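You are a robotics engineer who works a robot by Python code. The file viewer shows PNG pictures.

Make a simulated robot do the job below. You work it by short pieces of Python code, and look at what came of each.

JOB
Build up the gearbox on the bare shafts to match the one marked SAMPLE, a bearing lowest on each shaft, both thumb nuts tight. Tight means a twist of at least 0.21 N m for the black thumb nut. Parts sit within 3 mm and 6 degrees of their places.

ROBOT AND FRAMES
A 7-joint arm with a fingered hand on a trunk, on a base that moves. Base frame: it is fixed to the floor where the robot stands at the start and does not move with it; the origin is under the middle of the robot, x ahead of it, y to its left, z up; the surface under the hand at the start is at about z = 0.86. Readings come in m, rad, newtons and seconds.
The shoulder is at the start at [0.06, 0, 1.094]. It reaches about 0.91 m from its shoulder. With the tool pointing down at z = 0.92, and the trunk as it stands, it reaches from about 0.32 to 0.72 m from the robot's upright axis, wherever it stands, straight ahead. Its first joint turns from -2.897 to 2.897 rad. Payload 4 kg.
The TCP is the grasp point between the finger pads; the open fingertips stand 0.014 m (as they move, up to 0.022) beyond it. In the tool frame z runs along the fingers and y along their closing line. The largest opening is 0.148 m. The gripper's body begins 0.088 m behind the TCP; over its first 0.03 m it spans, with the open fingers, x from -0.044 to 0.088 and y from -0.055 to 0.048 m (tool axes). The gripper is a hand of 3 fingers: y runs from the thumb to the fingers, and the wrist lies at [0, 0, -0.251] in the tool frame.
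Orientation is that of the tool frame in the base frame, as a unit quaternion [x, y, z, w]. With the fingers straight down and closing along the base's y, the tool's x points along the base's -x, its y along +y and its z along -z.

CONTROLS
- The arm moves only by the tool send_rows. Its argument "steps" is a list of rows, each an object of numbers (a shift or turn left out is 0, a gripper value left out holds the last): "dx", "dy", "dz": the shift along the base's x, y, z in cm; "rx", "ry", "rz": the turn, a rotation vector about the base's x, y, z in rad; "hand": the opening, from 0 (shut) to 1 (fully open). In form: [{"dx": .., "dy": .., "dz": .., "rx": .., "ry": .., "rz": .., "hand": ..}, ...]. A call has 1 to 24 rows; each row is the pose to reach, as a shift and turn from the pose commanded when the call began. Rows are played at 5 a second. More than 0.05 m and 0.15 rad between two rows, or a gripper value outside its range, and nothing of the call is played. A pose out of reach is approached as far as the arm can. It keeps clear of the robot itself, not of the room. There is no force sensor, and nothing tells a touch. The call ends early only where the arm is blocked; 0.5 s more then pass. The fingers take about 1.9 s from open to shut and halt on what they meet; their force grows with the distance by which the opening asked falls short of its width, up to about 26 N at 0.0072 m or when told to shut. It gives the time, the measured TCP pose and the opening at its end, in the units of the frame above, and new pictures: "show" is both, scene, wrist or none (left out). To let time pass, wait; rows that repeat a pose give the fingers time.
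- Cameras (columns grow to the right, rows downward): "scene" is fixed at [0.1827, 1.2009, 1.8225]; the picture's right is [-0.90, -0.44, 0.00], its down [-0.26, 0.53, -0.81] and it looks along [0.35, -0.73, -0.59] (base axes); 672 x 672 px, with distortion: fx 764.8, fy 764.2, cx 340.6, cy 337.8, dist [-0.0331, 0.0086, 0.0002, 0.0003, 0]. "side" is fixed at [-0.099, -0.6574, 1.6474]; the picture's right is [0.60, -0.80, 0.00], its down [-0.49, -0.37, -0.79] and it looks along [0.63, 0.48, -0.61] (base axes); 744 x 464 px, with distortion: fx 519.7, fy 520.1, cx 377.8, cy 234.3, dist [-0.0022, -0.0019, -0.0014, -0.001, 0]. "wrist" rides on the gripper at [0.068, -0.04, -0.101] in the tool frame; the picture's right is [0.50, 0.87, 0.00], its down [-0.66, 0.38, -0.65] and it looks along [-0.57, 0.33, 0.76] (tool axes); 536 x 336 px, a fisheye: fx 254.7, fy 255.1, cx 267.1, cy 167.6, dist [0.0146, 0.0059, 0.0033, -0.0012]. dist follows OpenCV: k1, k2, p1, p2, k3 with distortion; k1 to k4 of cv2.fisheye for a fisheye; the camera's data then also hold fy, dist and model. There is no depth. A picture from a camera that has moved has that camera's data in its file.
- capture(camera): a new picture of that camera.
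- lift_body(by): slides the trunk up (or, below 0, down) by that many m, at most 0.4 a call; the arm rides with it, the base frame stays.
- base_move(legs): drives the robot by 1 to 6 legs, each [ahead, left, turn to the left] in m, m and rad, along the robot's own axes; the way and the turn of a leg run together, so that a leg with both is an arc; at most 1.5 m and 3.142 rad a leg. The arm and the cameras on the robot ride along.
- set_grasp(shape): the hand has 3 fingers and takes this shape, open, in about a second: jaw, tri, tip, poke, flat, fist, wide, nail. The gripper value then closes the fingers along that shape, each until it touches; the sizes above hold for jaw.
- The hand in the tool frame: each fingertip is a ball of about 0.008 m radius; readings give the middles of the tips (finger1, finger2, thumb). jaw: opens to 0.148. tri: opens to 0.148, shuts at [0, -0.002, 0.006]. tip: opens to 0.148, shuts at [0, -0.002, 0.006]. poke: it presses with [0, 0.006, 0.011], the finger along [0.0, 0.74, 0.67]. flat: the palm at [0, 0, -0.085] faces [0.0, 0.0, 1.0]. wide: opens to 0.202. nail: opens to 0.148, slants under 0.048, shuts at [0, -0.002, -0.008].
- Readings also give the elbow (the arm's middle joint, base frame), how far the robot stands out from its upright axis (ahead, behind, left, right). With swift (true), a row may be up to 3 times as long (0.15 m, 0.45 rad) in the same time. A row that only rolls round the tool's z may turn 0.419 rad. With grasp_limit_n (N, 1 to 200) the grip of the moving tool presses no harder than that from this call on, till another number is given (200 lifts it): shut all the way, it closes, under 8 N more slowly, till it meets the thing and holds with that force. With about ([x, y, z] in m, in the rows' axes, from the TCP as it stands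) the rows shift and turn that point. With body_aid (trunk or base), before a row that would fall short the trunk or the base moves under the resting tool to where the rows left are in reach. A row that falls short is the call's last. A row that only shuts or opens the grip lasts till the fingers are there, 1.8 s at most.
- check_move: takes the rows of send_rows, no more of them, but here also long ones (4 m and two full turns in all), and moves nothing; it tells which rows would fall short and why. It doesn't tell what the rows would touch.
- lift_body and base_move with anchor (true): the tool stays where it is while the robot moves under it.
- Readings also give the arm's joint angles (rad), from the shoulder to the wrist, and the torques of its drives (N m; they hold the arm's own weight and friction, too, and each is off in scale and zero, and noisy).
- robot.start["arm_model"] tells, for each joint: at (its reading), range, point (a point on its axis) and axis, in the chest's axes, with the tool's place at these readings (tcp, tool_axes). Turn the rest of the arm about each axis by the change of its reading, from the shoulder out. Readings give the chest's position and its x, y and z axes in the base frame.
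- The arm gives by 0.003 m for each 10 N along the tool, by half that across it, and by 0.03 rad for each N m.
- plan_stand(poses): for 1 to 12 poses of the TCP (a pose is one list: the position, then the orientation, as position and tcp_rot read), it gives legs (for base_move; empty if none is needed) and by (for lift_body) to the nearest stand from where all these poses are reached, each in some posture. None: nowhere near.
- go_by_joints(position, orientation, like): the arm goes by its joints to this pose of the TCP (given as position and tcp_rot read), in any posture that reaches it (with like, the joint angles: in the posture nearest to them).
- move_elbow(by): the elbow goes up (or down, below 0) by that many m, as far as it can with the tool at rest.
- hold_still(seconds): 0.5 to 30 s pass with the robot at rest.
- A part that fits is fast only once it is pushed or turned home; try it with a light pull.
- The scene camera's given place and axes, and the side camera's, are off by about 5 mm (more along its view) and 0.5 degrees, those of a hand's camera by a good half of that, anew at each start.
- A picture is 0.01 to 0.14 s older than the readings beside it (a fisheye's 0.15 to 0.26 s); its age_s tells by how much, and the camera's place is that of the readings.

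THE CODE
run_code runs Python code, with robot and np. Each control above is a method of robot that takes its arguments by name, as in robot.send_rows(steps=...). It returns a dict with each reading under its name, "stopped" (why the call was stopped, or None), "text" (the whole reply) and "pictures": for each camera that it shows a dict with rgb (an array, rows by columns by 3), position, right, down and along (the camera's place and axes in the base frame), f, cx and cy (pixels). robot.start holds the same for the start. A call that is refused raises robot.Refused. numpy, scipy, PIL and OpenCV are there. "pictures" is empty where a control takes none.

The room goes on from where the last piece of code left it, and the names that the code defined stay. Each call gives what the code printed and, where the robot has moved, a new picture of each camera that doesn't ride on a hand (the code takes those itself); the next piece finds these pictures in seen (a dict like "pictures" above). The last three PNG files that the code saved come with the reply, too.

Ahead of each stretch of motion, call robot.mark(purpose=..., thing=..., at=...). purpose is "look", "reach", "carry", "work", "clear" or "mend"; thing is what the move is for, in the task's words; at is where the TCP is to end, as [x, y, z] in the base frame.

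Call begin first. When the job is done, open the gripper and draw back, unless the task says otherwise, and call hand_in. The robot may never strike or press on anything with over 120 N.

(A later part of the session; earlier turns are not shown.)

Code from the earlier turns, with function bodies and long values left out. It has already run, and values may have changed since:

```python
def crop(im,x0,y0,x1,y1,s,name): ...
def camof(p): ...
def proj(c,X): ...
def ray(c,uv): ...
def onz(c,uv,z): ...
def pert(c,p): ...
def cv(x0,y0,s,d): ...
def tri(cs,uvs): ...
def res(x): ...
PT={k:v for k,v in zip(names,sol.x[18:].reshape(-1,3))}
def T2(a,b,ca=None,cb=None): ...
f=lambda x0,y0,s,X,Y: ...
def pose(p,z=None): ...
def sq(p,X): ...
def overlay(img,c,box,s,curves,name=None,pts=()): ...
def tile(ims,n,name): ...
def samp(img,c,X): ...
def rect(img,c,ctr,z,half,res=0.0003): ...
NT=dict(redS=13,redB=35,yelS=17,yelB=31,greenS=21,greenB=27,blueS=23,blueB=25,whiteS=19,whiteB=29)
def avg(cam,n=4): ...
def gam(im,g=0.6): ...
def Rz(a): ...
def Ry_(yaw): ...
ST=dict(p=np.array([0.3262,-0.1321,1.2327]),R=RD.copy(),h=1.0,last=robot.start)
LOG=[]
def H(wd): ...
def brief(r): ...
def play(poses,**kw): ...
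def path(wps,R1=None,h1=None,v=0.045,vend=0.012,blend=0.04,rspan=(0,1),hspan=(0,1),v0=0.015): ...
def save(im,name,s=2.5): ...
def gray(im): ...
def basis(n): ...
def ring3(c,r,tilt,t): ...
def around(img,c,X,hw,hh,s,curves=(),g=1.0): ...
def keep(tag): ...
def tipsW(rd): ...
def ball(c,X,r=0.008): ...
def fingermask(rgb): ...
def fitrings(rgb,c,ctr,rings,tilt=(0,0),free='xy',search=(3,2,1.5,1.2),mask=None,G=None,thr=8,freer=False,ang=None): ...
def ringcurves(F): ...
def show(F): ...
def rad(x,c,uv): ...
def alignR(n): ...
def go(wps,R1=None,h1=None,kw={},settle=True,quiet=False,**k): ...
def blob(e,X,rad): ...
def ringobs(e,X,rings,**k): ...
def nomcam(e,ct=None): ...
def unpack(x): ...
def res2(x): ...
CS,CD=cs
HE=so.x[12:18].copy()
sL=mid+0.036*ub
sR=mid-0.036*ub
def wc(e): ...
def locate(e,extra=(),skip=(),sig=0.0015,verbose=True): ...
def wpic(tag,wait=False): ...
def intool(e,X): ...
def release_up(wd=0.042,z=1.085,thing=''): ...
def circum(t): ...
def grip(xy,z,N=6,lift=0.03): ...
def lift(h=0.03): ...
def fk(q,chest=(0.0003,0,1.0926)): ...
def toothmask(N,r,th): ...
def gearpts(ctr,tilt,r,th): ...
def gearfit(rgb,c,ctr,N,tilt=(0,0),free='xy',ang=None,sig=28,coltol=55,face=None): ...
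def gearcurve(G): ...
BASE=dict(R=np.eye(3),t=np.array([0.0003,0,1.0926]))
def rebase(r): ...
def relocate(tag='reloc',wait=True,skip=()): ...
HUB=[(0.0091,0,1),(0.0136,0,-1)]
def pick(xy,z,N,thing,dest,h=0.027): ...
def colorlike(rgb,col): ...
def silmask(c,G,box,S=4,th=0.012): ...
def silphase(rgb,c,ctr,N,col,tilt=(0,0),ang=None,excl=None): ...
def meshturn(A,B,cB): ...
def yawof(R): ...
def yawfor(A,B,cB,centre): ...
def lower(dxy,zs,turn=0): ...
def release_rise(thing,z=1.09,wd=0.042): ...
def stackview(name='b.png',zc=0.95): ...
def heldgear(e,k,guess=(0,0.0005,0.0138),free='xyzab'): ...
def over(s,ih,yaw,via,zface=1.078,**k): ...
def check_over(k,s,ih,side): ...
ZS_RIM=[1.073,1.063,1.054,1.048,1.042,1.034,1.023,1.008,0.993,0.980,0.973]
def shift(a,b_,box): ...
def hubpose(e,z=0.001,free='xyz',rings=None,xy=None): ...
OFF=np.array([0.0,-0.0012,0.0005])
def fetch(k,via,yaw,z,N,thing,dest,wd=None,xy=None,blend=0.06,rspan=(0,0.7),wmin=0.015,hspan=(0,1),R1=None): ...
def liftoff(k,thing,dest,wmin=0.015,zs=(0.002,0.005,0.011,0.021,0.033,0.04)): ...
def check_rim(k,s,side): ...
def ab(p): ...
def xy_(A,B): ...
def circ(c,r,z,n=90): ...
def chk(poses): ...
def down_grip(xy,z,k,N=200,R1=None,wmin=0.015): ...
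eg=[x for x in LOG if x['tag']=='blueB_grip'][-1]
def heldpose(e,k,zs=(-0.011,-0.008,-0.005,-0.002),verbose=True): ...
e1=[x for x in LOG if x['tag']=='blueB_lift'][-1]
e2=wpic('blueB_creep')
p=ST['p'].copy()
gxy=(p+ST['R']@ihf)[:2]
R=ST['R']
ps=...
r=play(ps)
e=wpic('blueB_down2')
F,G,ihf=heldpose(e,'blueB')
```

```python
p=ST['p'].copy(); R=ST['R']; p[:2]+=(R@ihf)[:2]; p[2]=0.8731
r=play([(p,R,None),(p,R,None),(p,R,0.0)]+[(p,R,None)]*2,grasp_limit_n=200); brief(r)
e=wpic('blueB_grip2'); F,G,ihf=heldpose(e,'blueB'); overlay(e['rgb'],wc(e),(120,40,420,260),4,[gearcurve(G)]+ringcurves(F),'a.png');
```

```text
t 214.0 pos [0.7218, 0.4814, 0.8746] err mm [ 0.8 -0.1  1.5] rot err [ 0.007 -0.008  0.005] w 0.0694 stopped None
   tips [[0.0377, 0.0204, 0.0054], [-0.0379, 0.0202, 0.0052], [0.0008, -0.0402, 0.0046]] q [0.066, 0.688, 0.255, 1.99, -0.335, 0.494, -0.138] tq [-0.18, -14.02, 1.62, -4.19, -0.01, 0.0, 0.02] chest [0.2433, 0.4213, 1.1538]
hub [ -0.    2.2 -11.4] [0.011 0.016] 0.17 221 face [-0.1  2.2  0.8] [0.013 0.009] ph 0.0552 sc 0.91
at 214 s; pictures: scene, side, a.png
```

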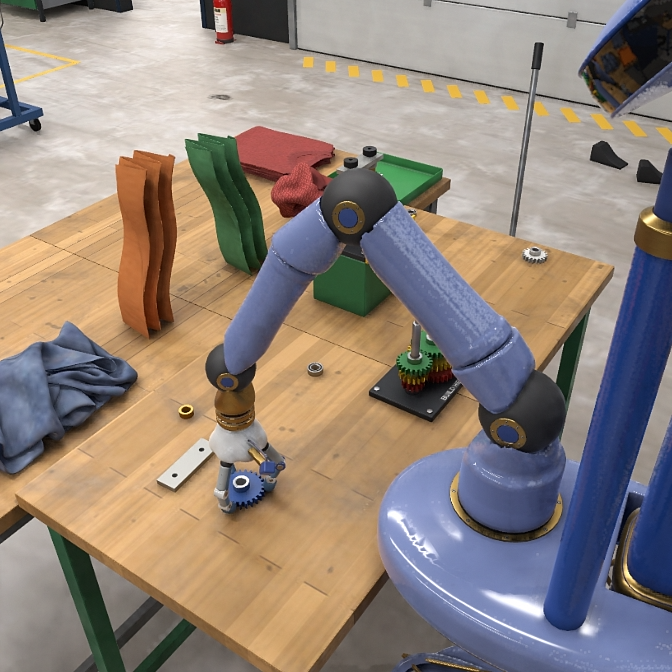

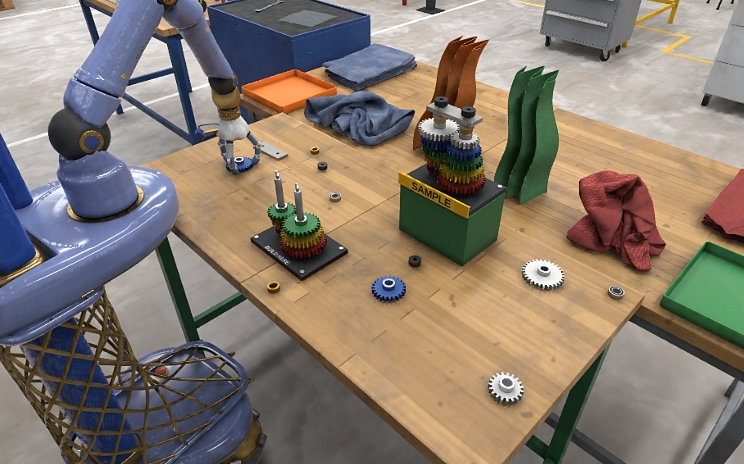

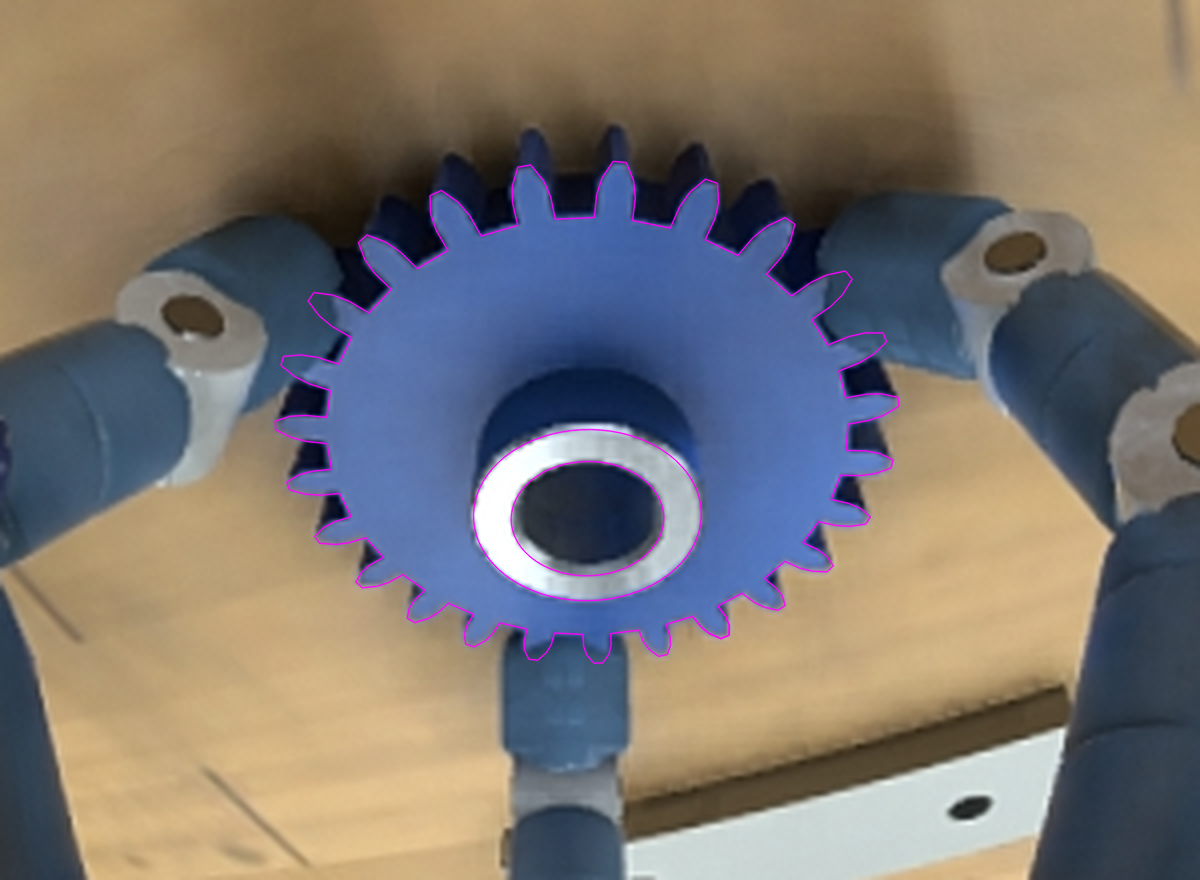

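```python
e=liftoff('blueB','big blue gear',[sL[0],sL[1],0.973],wmin=0.06)
F,G,ihf=heldpose(e,'blueB')
assert ihf[2]<0.004 and np.abs(G['tilt']).max()<0.06
p=ST['p']; OFF[:]=[-0.0004,-0.0015,0.0003]
over(sL,ihf,-58,[[p[0]-0.01,p[1]-0.025,0.99],[0.63,0.285,1.095]],zface=1.075,v=0.038,v0=0.011,vend=0.011)
e,c,G,ihf,d=check_rim('blueB',sL,'L')
```

```text
t 215.6 pos [0.721, 0.4828, 0.9142] err mm [-0.   1.3  1.1] rot err [ 0.004 -0.005  0.006] w 0.0689 stopped None
   tips [[0.038, 0.0206, 0.0061], [-0.0378, 0.0221, 0.0061], [-0.0002, -0.0387, 0.005]] q [0.101, 0.593, 0.297, 1.993, -0.295, 0.59, -0.171] tq [-0.31, -14.9, 1.58, -5.86, -0.09, 0.02, 0.04] chest [0.2435, 0.4214, 1.1538]
circum (array([-0.0003,  0.0033]), np.float64(0.041990875352455506))
hub [  0.3   3.8 -11.3] [0.025 0.023] 0.22 214 face [0.2 3.6 0.9] [0.026 0.014] ph 0.0601 sc 0.91
t 219.3 pos [0.5563, 0.1248, 1.0779] err mm [ 0.1 -1.4  2.3] rot err [ 0.004 -0.005  0.006] w 0.0677 stopped None
   tips [[0.0376, 0.0218, 0.0051], [-0.0378, 0.0221, 0.0061], [-0.0006, -0.0382, 0.0045]] q [0.89, 0.192, 0.026, 1.97, 0.002, 0.979, -1.433] tq [-0.65, -12.11, -0.21, -7.56, -0.08, -0.07, 0.09] chest [0.2434, 0.4211, 1.1538]
0.0677 [[0.0376, 0.0218, 0.0051], [-0.0378, 0.0221, 0.0061], [-0.0006, -0.0382, 0.0045]]
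loc dpos mm [-0.9 -2.4 -0.2] drot [ 0.0023 -0.0075  0.0063] {'sNR': 0.2, 'sFL': 0.1, 'stR': 0.1, 'whiteS': 0.1}
hub [  0.4   4.5 -11.6] [0.013 0.008] 0.19 210 face [-0.1  4.5  1.2] [0.012 0.01 ] ph 0.0599 sc 0.89
offset mm [1.2 0.1]
at 220 s; pictures: scene, side, a.png
```

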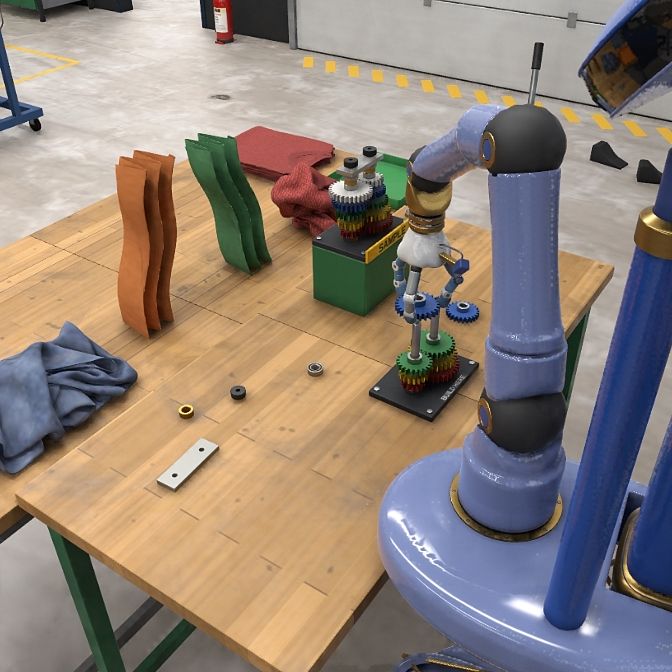

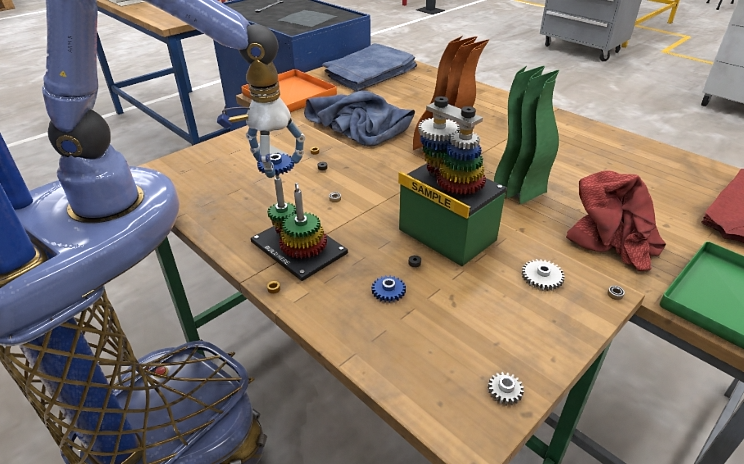

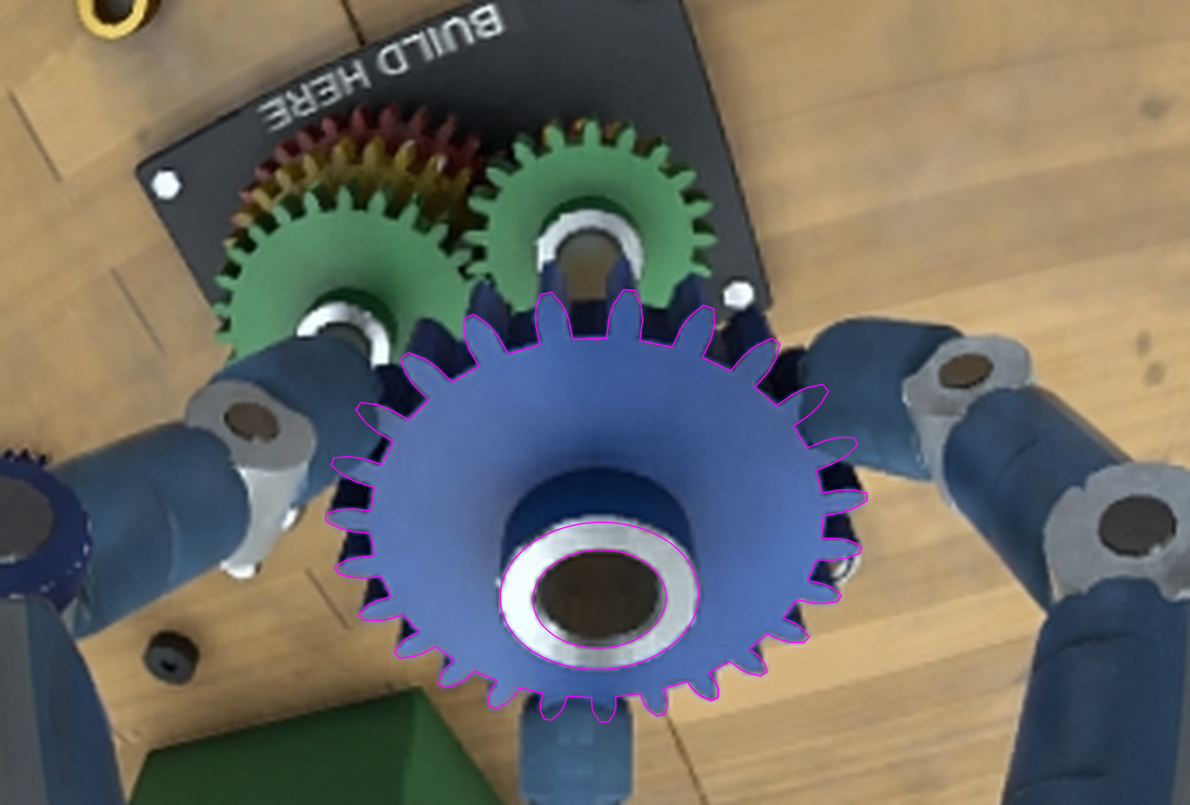

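```python
lower(-d,ZS_RIM[1:]+[0.9715])
e=wpic('blueB_low'); F,G,ihf=heldpose(e,'blueB')
overlay(e['rgb'],wc(e),(100,0,470,230),3.5,[gearcurve(G)],'a.png');
```

```text
t 222.2 pos [0.5543, 0.1255, 0.9723] err mm [-0.7 -0.6  0.8] rot err [ 0.004 -0.005  0.006] w 0.0674 stopped None
   tips [[0.0369, 0.0232, 0.0051], [-0.0377, 0.0235, 0.0047], [-0.0006, -0.0382, 0.0045]] q [0.93, 0.377, 0.072, 2.094, -0.031, 0.672, -1.405] tq [-0.32, -12.17, 0.53, -4.03, 0.14, 0.77, 0.02] chest [0.2434, 0.4209, 1.1539]
hub [ -0.1   5.2 -10.9] [-0.     0.032] 0.3 169 face [-0.3  5.1  1.3] [0.017 0.013] ph 0.0486 sc 0.91
at 222 s; pictures: scene, side, a.png
```

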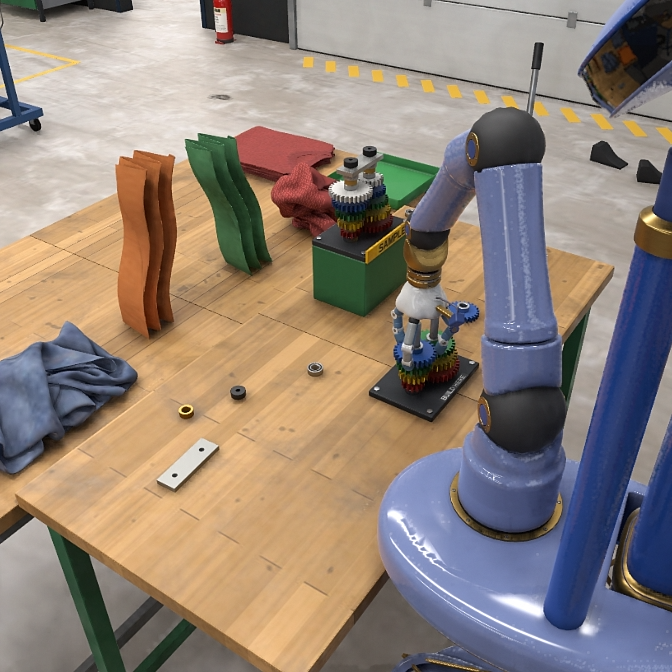

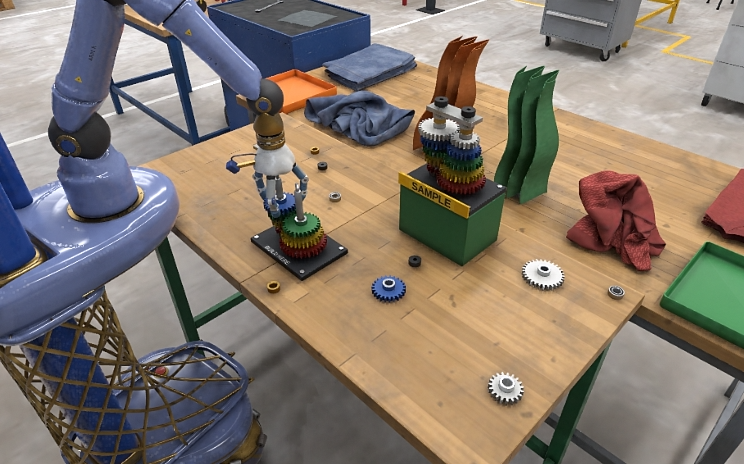

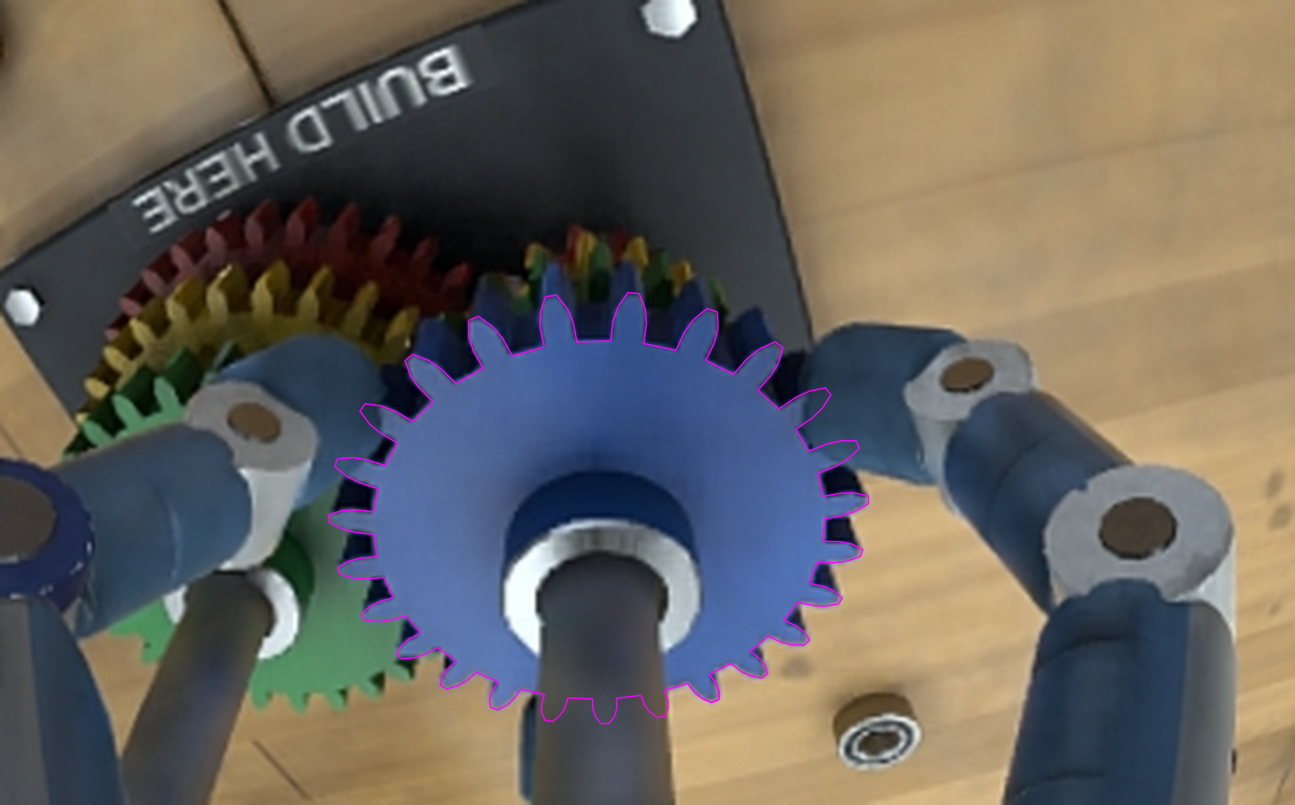

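```python
release_rise('big blue gear',z=1.09,wd=0.096)
e=wpic('blueB_done',True); c=locate(e)
SEAT=gearfit(e['rgb'],c,np.r_[sL,0.9698],25,free='xyz'); show(SEAT)
overlay(e['rgb'],c,(150,0,380,170),5,[gearcurve(SEAT)],'a.png'); stackview()
```

```text
loc dpos mm [-1.2 -1.1 -0.1] drot [ 0.0023 -0.0065  0.0027] {'sNR': 0.4, 'sFL': 0.6, 'shL': 0.2, 'shR': 0.0, 'stL': 0.4, 'stR': 0.6, 'brg3': 0.2, 'whiteS': 0.1}
{'c': array([0.559 , 0.1263, 0.9695]), 'tilt': array([0., 0.]), 'ph': np.float64(0.0522), 'N': np.int64(25), 'score': np.float64(0.9323), 'frac': np.float64(0.8667)}
at 226 s; pictures: scene, side, a.png, b.png
```

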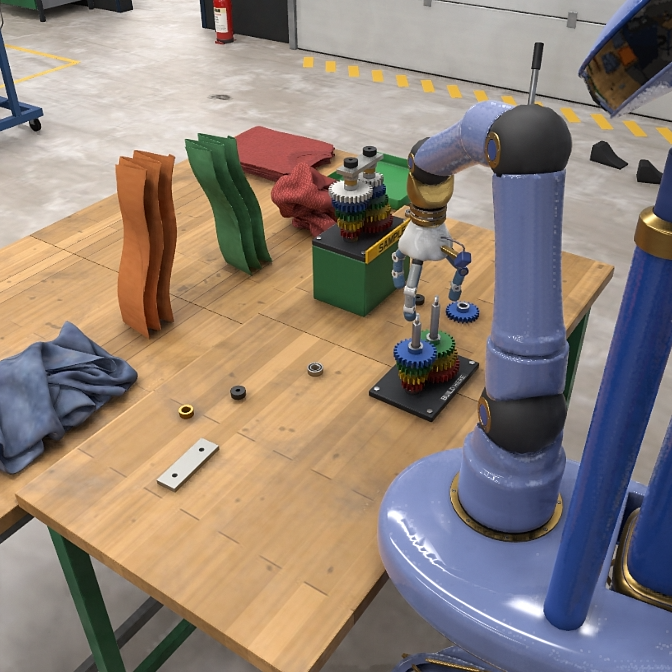

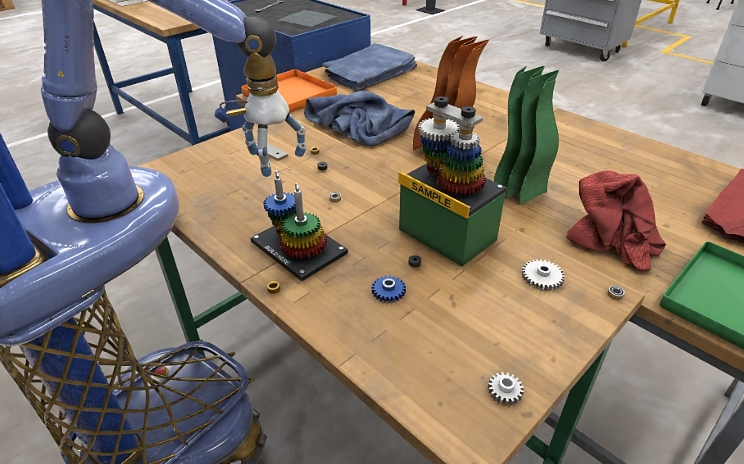

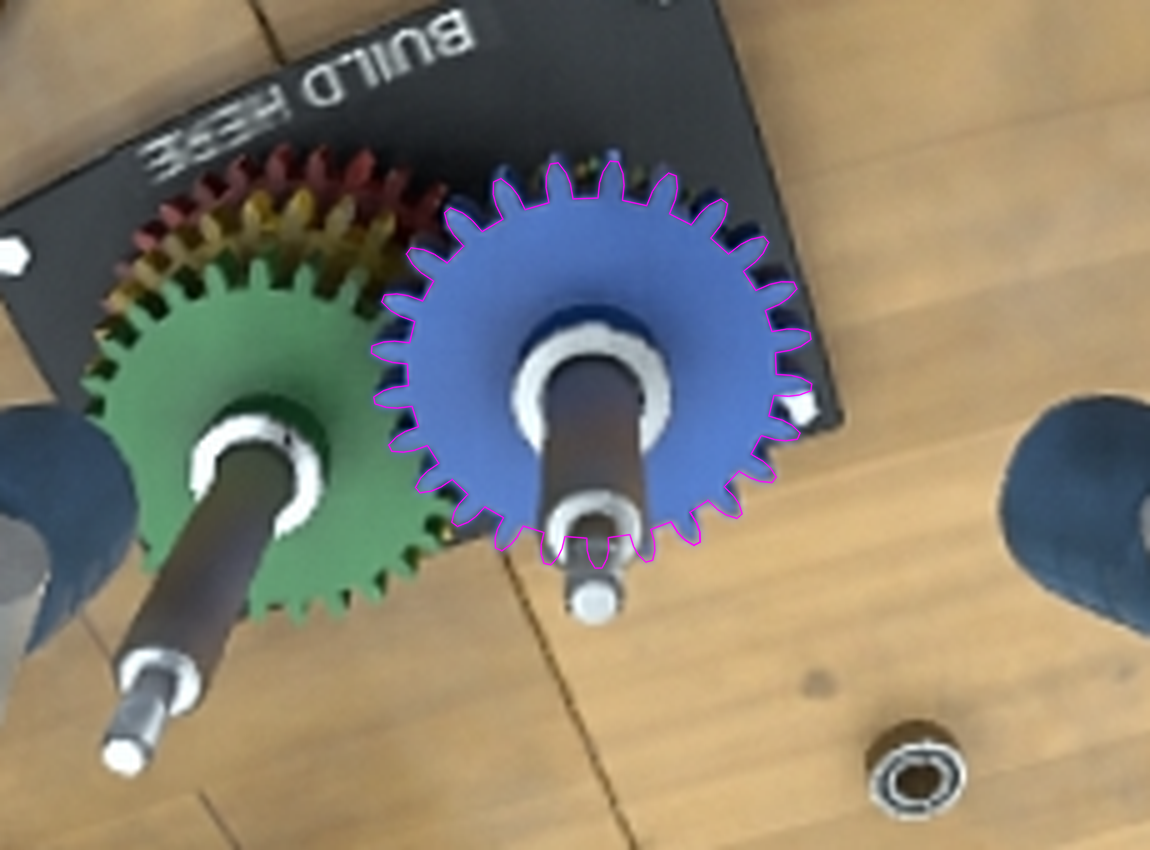

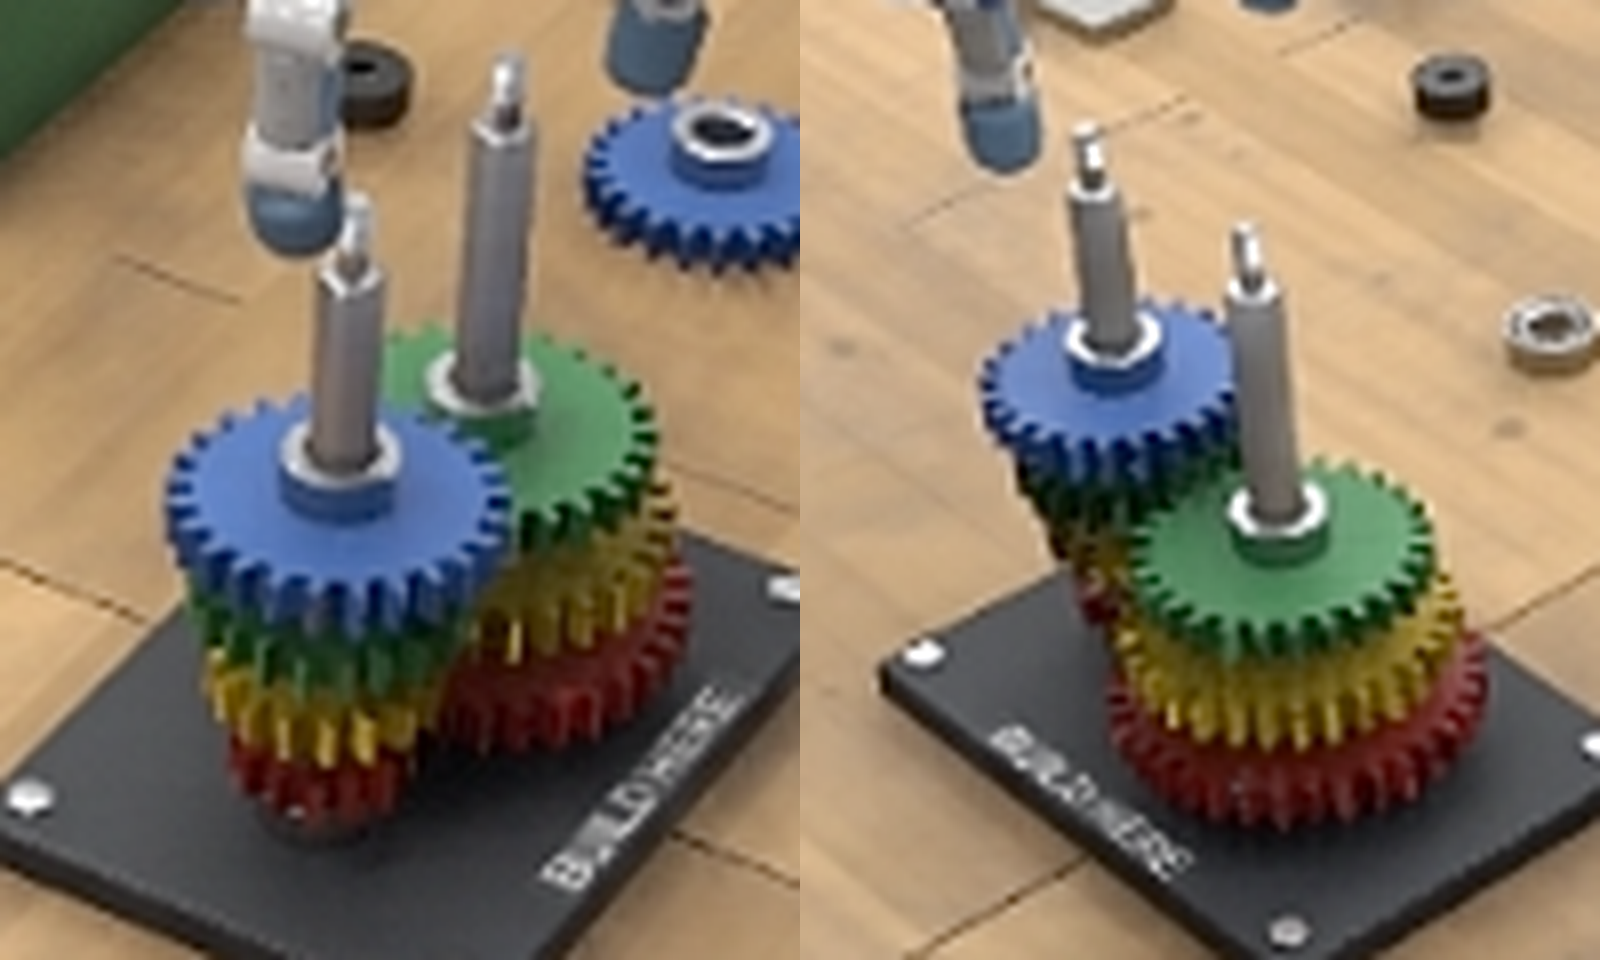

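```python
D=seen['side']['rgb']; S=seen['scene']['rgb']; bx=np.array([0.2434,0.421])
cur=[(circ(bx+[0,0.03],0.30,0.0),(255,0,0)),(circ(bx+[0,0.03],0.30,0.12),(0,255,0)),(circ(bx+[0,0.03],0.30,0.26),(0,255,255))]
overlay(gam(D,0.7),CD,(40,280,300,464),5,cur,'a.png')
for nm,uv,zs in [('wheel front',(266,437),(0.05,0.1,0.15)),('wheel',(250,460),(0.05,0.1,0.15)),('ring',(250,390),(0.26,0.3,0.35))]:
    print(nm,[(z,(np.ravel(onz(CD,np.array(uv,float),z))[:2]-bx).round(3)) for z in zs])
for uv in [(188,342),(199,340)]: print('left leg foot',ab(np.ravel(onz(CD,np.array(uv,float),0.0))).round(3))
for k in ['whiteB','whiteS','blueS']:
    for nm,img,cc in (('side',D,CD),('scene',S,CS)):
        try:
            G_=gearfit(img,cc,PT[k]-[0,0,0.0117],NT[k],free='xy'); print(k,nm,G_['c'].round(4),round(G_['ph'],3),round(G_['score'],2))
        except Exception as ex: print(k,nm,ex)
tile([around(S,CS,PT['whiteB'],40,30,8),around(D,CD,PT['brg4'],40,30,8)],2,'b.png')
```

```text
wheel front [(0.05, array([ 0.189, -0.202])), (0.1, array([ 0.173, -0.23 ])), (0.15, array([ 0.156, -0.257]))]
wheel [(0.05, array([ 0.102, -0.221])), (0.1, array([ 0.089, -0.248])), (0.15, array([ 0.075, -0.275]))]
ring [(0.26, array([ 0.201, -0.159])), (0.3, array([ 0.185, -0.185])), (0.35, array([ 0.166, -0.218]))]
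left leg foot [0.431 0.881]
left leg foot [0.468 0.858]
whiteB side [ 0.8058 -0.4297  0.8735] 0.096 0.77
whiteB scene [ 0.8041 -0.4302  0.8735] 0.207 0.22
whiteS side [ 0.4822 -0.4986  0.8735] 0.032 0.87
whiteS scene [ 0.4803 -0.4908  0.8735] 0.014 0.26
blueS side [ 0.5626 -0.182   0.8735] 0.003 0.78
blueS scene [ 0.562  -0.1824  0.8735] 0.273 0.76
at 226 s; pictures: a.png, b.png
```

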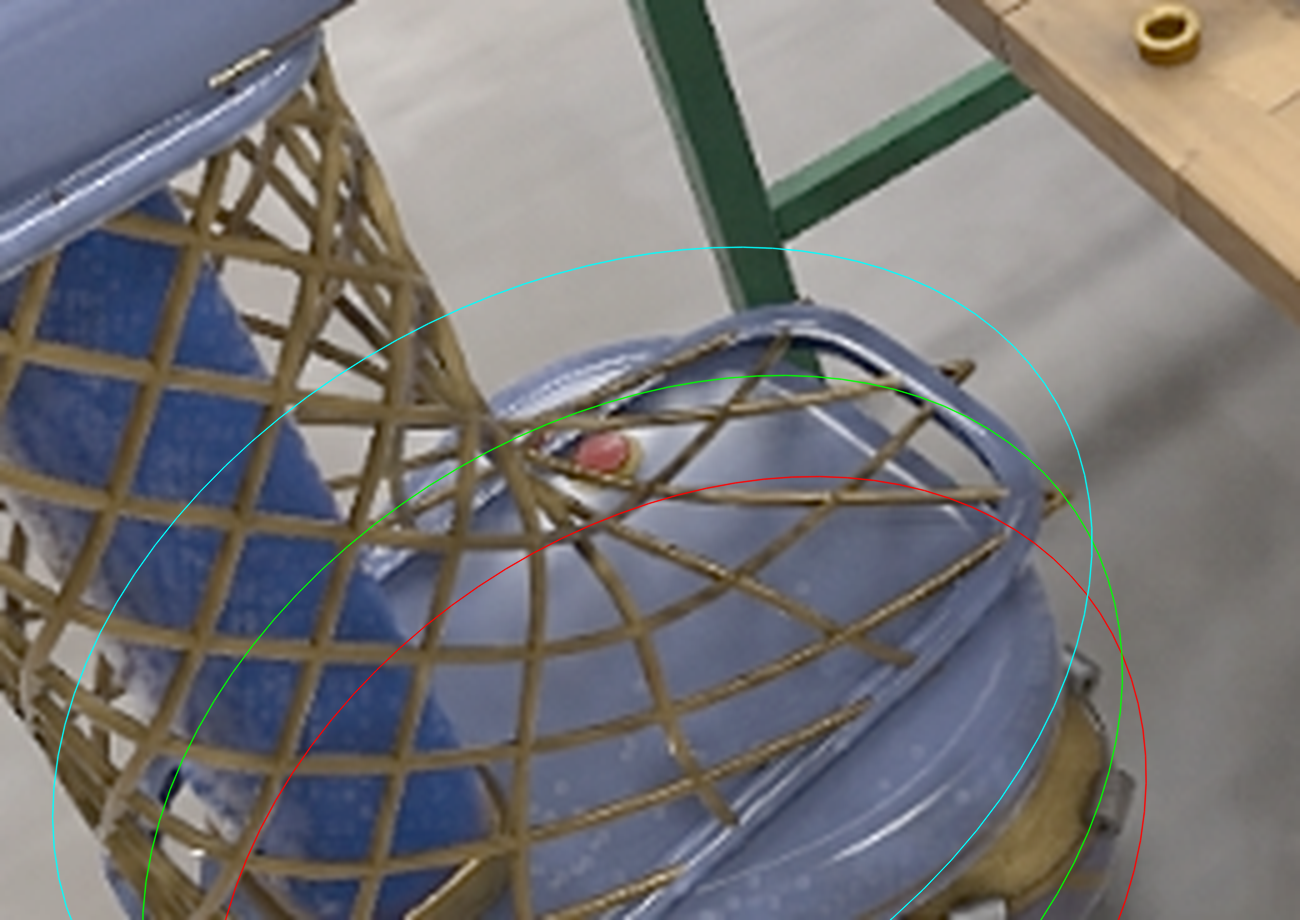

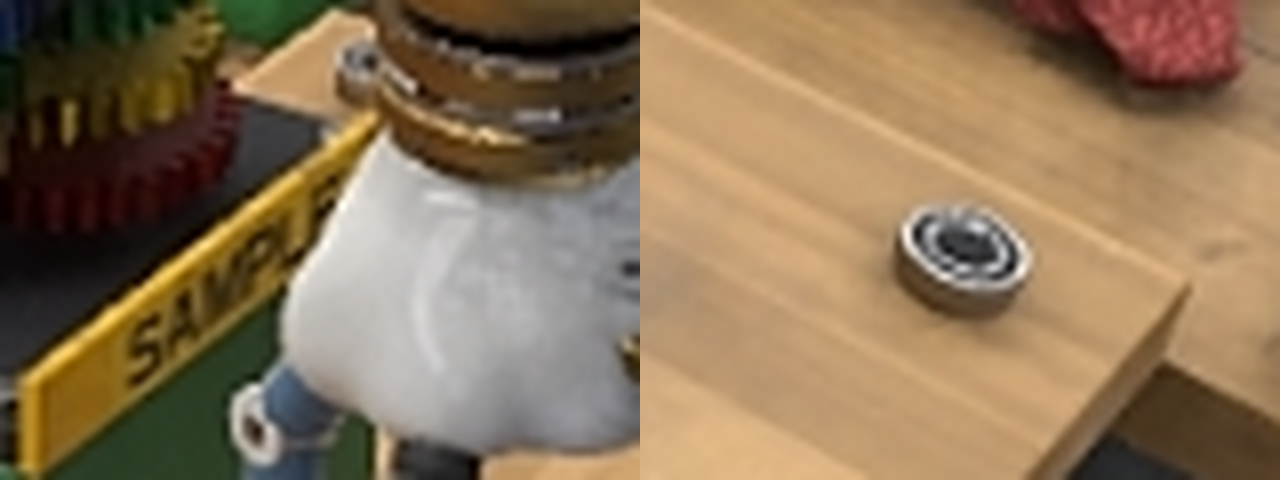

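```python
PT['whiteB']=np.array([0.8055,-0.4295,0.8852])
tgt=xy_(0.176,-0.16); d=tgt-BASE['t'][:2]; d=BASE['R'][:2,:2].T@d; print(tgt,d)
robot.mark(purpose='reach',thing='small blue gear',at=[0.562,-0.182,0.875])
z0=ST['p'][2]
r=robot.base_move(legs=[[float(d[0]),float(d[1]),0.0]]); print(r['text']); rebase(r); ST['p'][2]=z0; print(ST['p'],yawof(ST['R']),ab(np.array(r['chest position'])))
e=wpic('right_stand'); c=locate(e); save(e['rgb'],'a.png',2.5)
```

```text
[ 0.1518 -0.1831] [-0.091 -0.606]
t: 230.8
position: [0.4642, -0.4777, 1.0925]
tcp_rot: [0.48, 0.877, 0.003, 0.002]
gripper_width: 0.0975
shape: jaw
fingertips: [[0.0493, 0.0282, 0.0057], [-0.0496, 0.0281, 0.0062], [-0.0005, -0.0568, 0.0051]]
joint angles: [0.934, 0.169, 0.073, 1.951, -0.007, 1.019, -1.424]
joint torques: [0.15, -10.01, 0.02, -6.26, -0.03, 0.03, 0.04]
elbow: [0.2678, -0.2585, 1.4788]
trunk travel left (down, up): [-0.589, 0.001]
robot x, y, heading: [0.1497, -0.1832, 0.004]
stands out: [0.388, 0.325, 0.321, 0.351]
chest position: [0.1524, -0.1828, 1.1548]
chest axes: [[1.0, 0.003, 0.0001], [-0.003, 1.0, 0.0002], [-0.0001, -0.0002, 1.0]]
[ 0.465  -0.4781  1.09  ] -57.74216957230804 [ 0.1765 -0.1596]
loc dpos mm [ 1.6  1.  -0.1] drot [ 0.0009 -0.0032  0.0055] {'blueS': 0.0, 'whiteS': 0.0}
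at 231 s; pictures: scene, side, a.png
```

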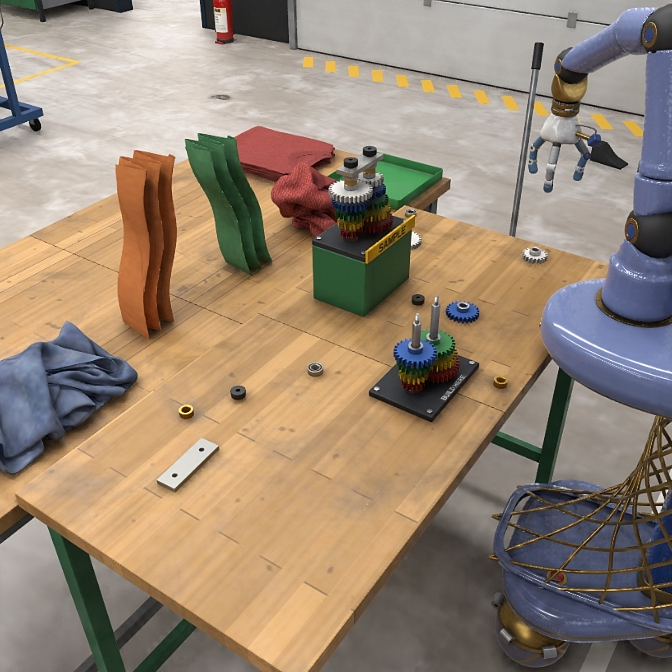

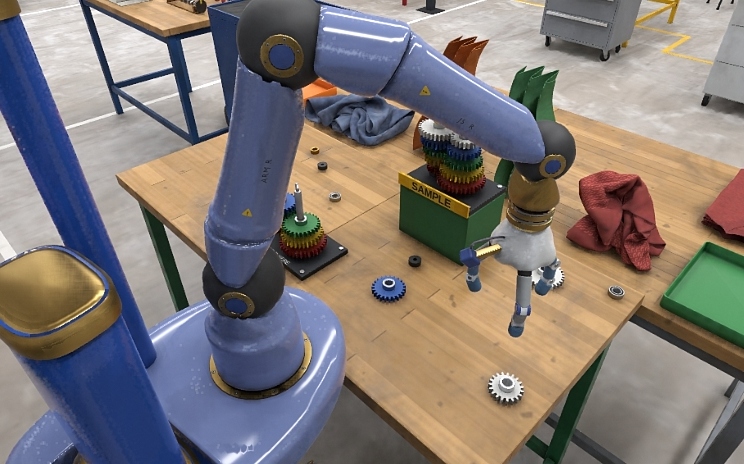

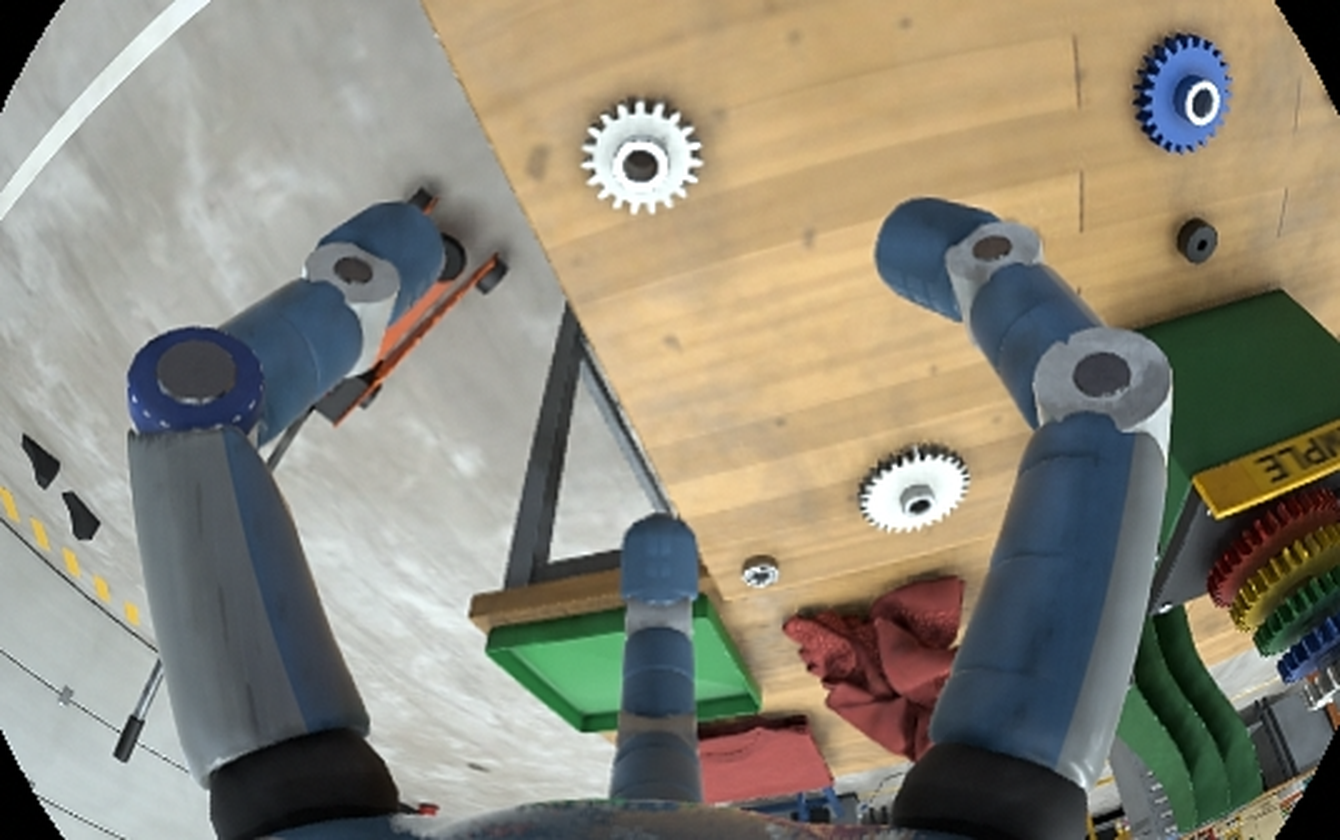

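```python
OFF[:]=[0.0008,0.0005,0.0005]
def above(k,thing,via,yaw,wd,z=0.912,zv=0.99,rspan=(0,0.75),hspan=(0,1),R1=None):
    xy=PT[k][:2]-OFF[:2]
    robot.mark(purpose='reach',thing=thing,at=[float(xy[0]),float(xy[1]),0.875])
    go(list(via)+[[xy[0],xy[1],zv],[xy[0],xy[1],z]],Ry_(yaw) if R1 is None else R1,None if wd is None else H(wd),blend=0.06,rspan=rspan,v0=0.02,vend=0.012,settle=True,hspan=hspan)
    return wpic(k+'_above')
def seegear(e,k):
    c=wc(e)
    F=fitrings(e['rgb'],c,PT[k]-OFF,HUB,free='xy',search=(5,4,3)); F=fitrings(e['rgb'],c,F['c'],HUB,free='xyz',search=(2,1.5,1.2))
    G=gearfit(e['rgb'],c,F['c']-[0,0,0.012],NT[k],free='xyz'); 
    X=ST['p']+ST['R']@intool(e,G['c']); Xh=ST['p']+ST['R']@intool(e,F['c'])
    print('hub',Xh.round(4),round(F['med'],2),F['n'],'face',X.round(4),'ph',round(G['ph'],3),'sc',round(G['score'],2))
    overlay(e['rgb'],c,(0,0,536,336),2.5,[gearcurve(G)]+ringcurves(F),'a.png'); return X,Xh,G
e=above('blueS','small blue gear',[],-18,0.087)
X,Xh,G=seegear(e,'blueS')
```

```text
t 234.1 pos [0.5622, -0.1821, 0.9122] err mm [0.9 0.6 0.2] rot err [ 0.004 -0.003  0.007] w 0.0861 stopped None
   tips [[0.0438, 0.0257, 0.0061], [-0.045, 0.0262, 0.006], [0.0004, -0.0515, 0.005]] q [0.276, 0.471, 0.307, 2.253, -0.305, 0.454, -0.984] tq [-0.02, -11.25, 1.07, -4.18, -0.02, 0.06, 0.03] chest [0.1527, -0.1824, 1.1548]
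hub [ 0.5615 -0.1826  0.8851] 0.11 227 face [ 0.5617 -0.1827  0.8727] ph 0.27 sc 0.95
at 234 s; pictures: scene, side, a.png
```

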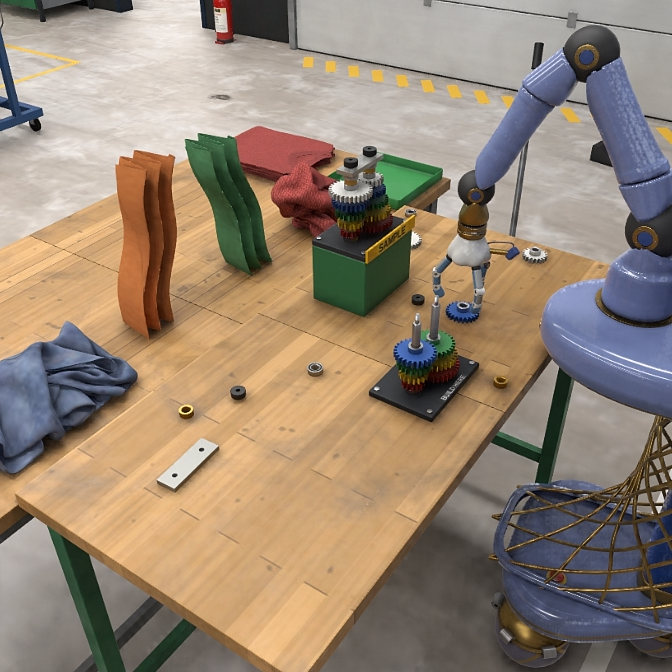

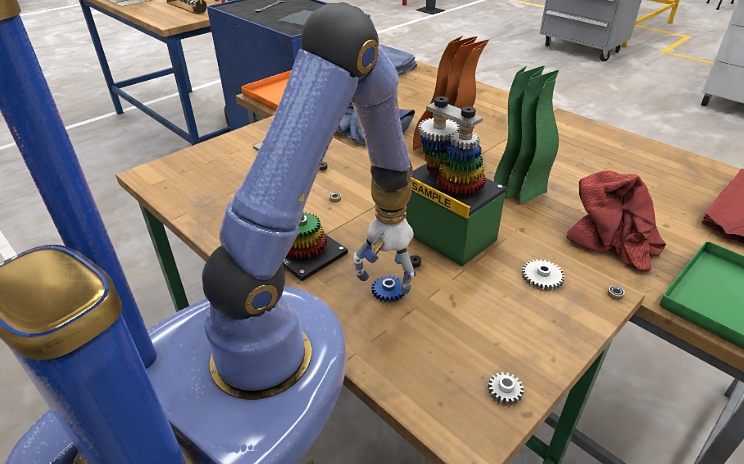

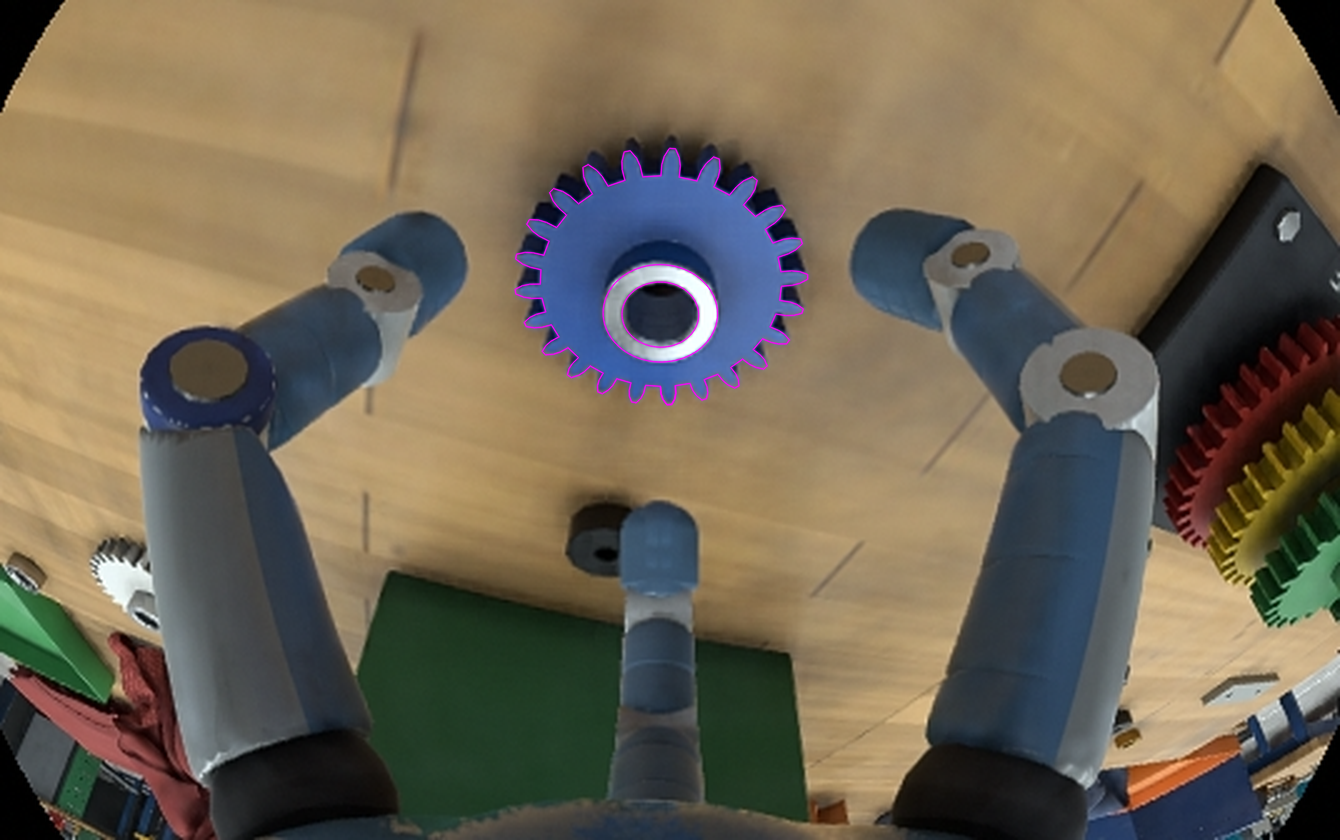

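```python
e=down_grip(X[:2],0.8737,'blueS',wmin=0.05); F,G,ihf=heldpose(e,'blueS')
if ihf[2]<0.0035:
    e=liftoff('blueS','small blue gear',[sR[0],sR[1],0.972],wmin=0.055); F,G,ihf=heldpose(e,'blueS')
overlay(e['rgb'],wc(e),(120,40,420,260),4,[gearcurve(G)]+ringcurves(F),'a.png');
```

```text
t 237.1 pos [0.5624, -0.1832, 0.8744] err mm [ 0.7 -0.5  0.7] rot err [ 0.004 -0.001  0.007] w 0.0642 stopped None
   tips [[0.0355, 0.0221, 0.0045], [-0.0335, 0.0174, 0.005], [-0.0004, -0.0378, 0.005]] q [0.216, 0.576, 0.237, 2.248, -0.363, 0.351, -0.934] tq [0.12, -13.06, 1.35, -3.55, 0.04, 0.17, 0.0] chest [0.1528, -0.1824, 1.1548]
hub [  2.7   1.1 -11.5] [-0.006 -0.003] 0.22 215 face [2.3 1.2 0.9] [-0.003  0.006] ph 0.2279 sc 0.89
t 238.7 pos [0.5623, -0.1831, 0.9157] err mm [ 0.6 -0.4  2. ] rot err [ 0.004 -0.003  0.007] w 0.064 stopped None
   tips [[0.0386, 0.0215, 0.0063], [-0.0321, 0.0191, 0.005], [0.0006, -0.0366, 0.005]] q [0.284, 0.463, 0.314, 2.255, -0.304, 0.461, -0.986] tq [0.02, -11.97, 1.18, -4.97, -0.04, 0.03, 0.03] chest [0.1527, -0.1824, 1.1548]
circum (array([0.0038, 0.0028]), np.float64(0.03948768040572075))
hub [  4.2   1.6 -11.1] [-0.012 -0.   ] 0.21 215 face [4.  1.5 1. ] [-0.006  0.012] ph 0.2661 sc 0.89
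at 239 s; pictures: scene, side, a.png
```

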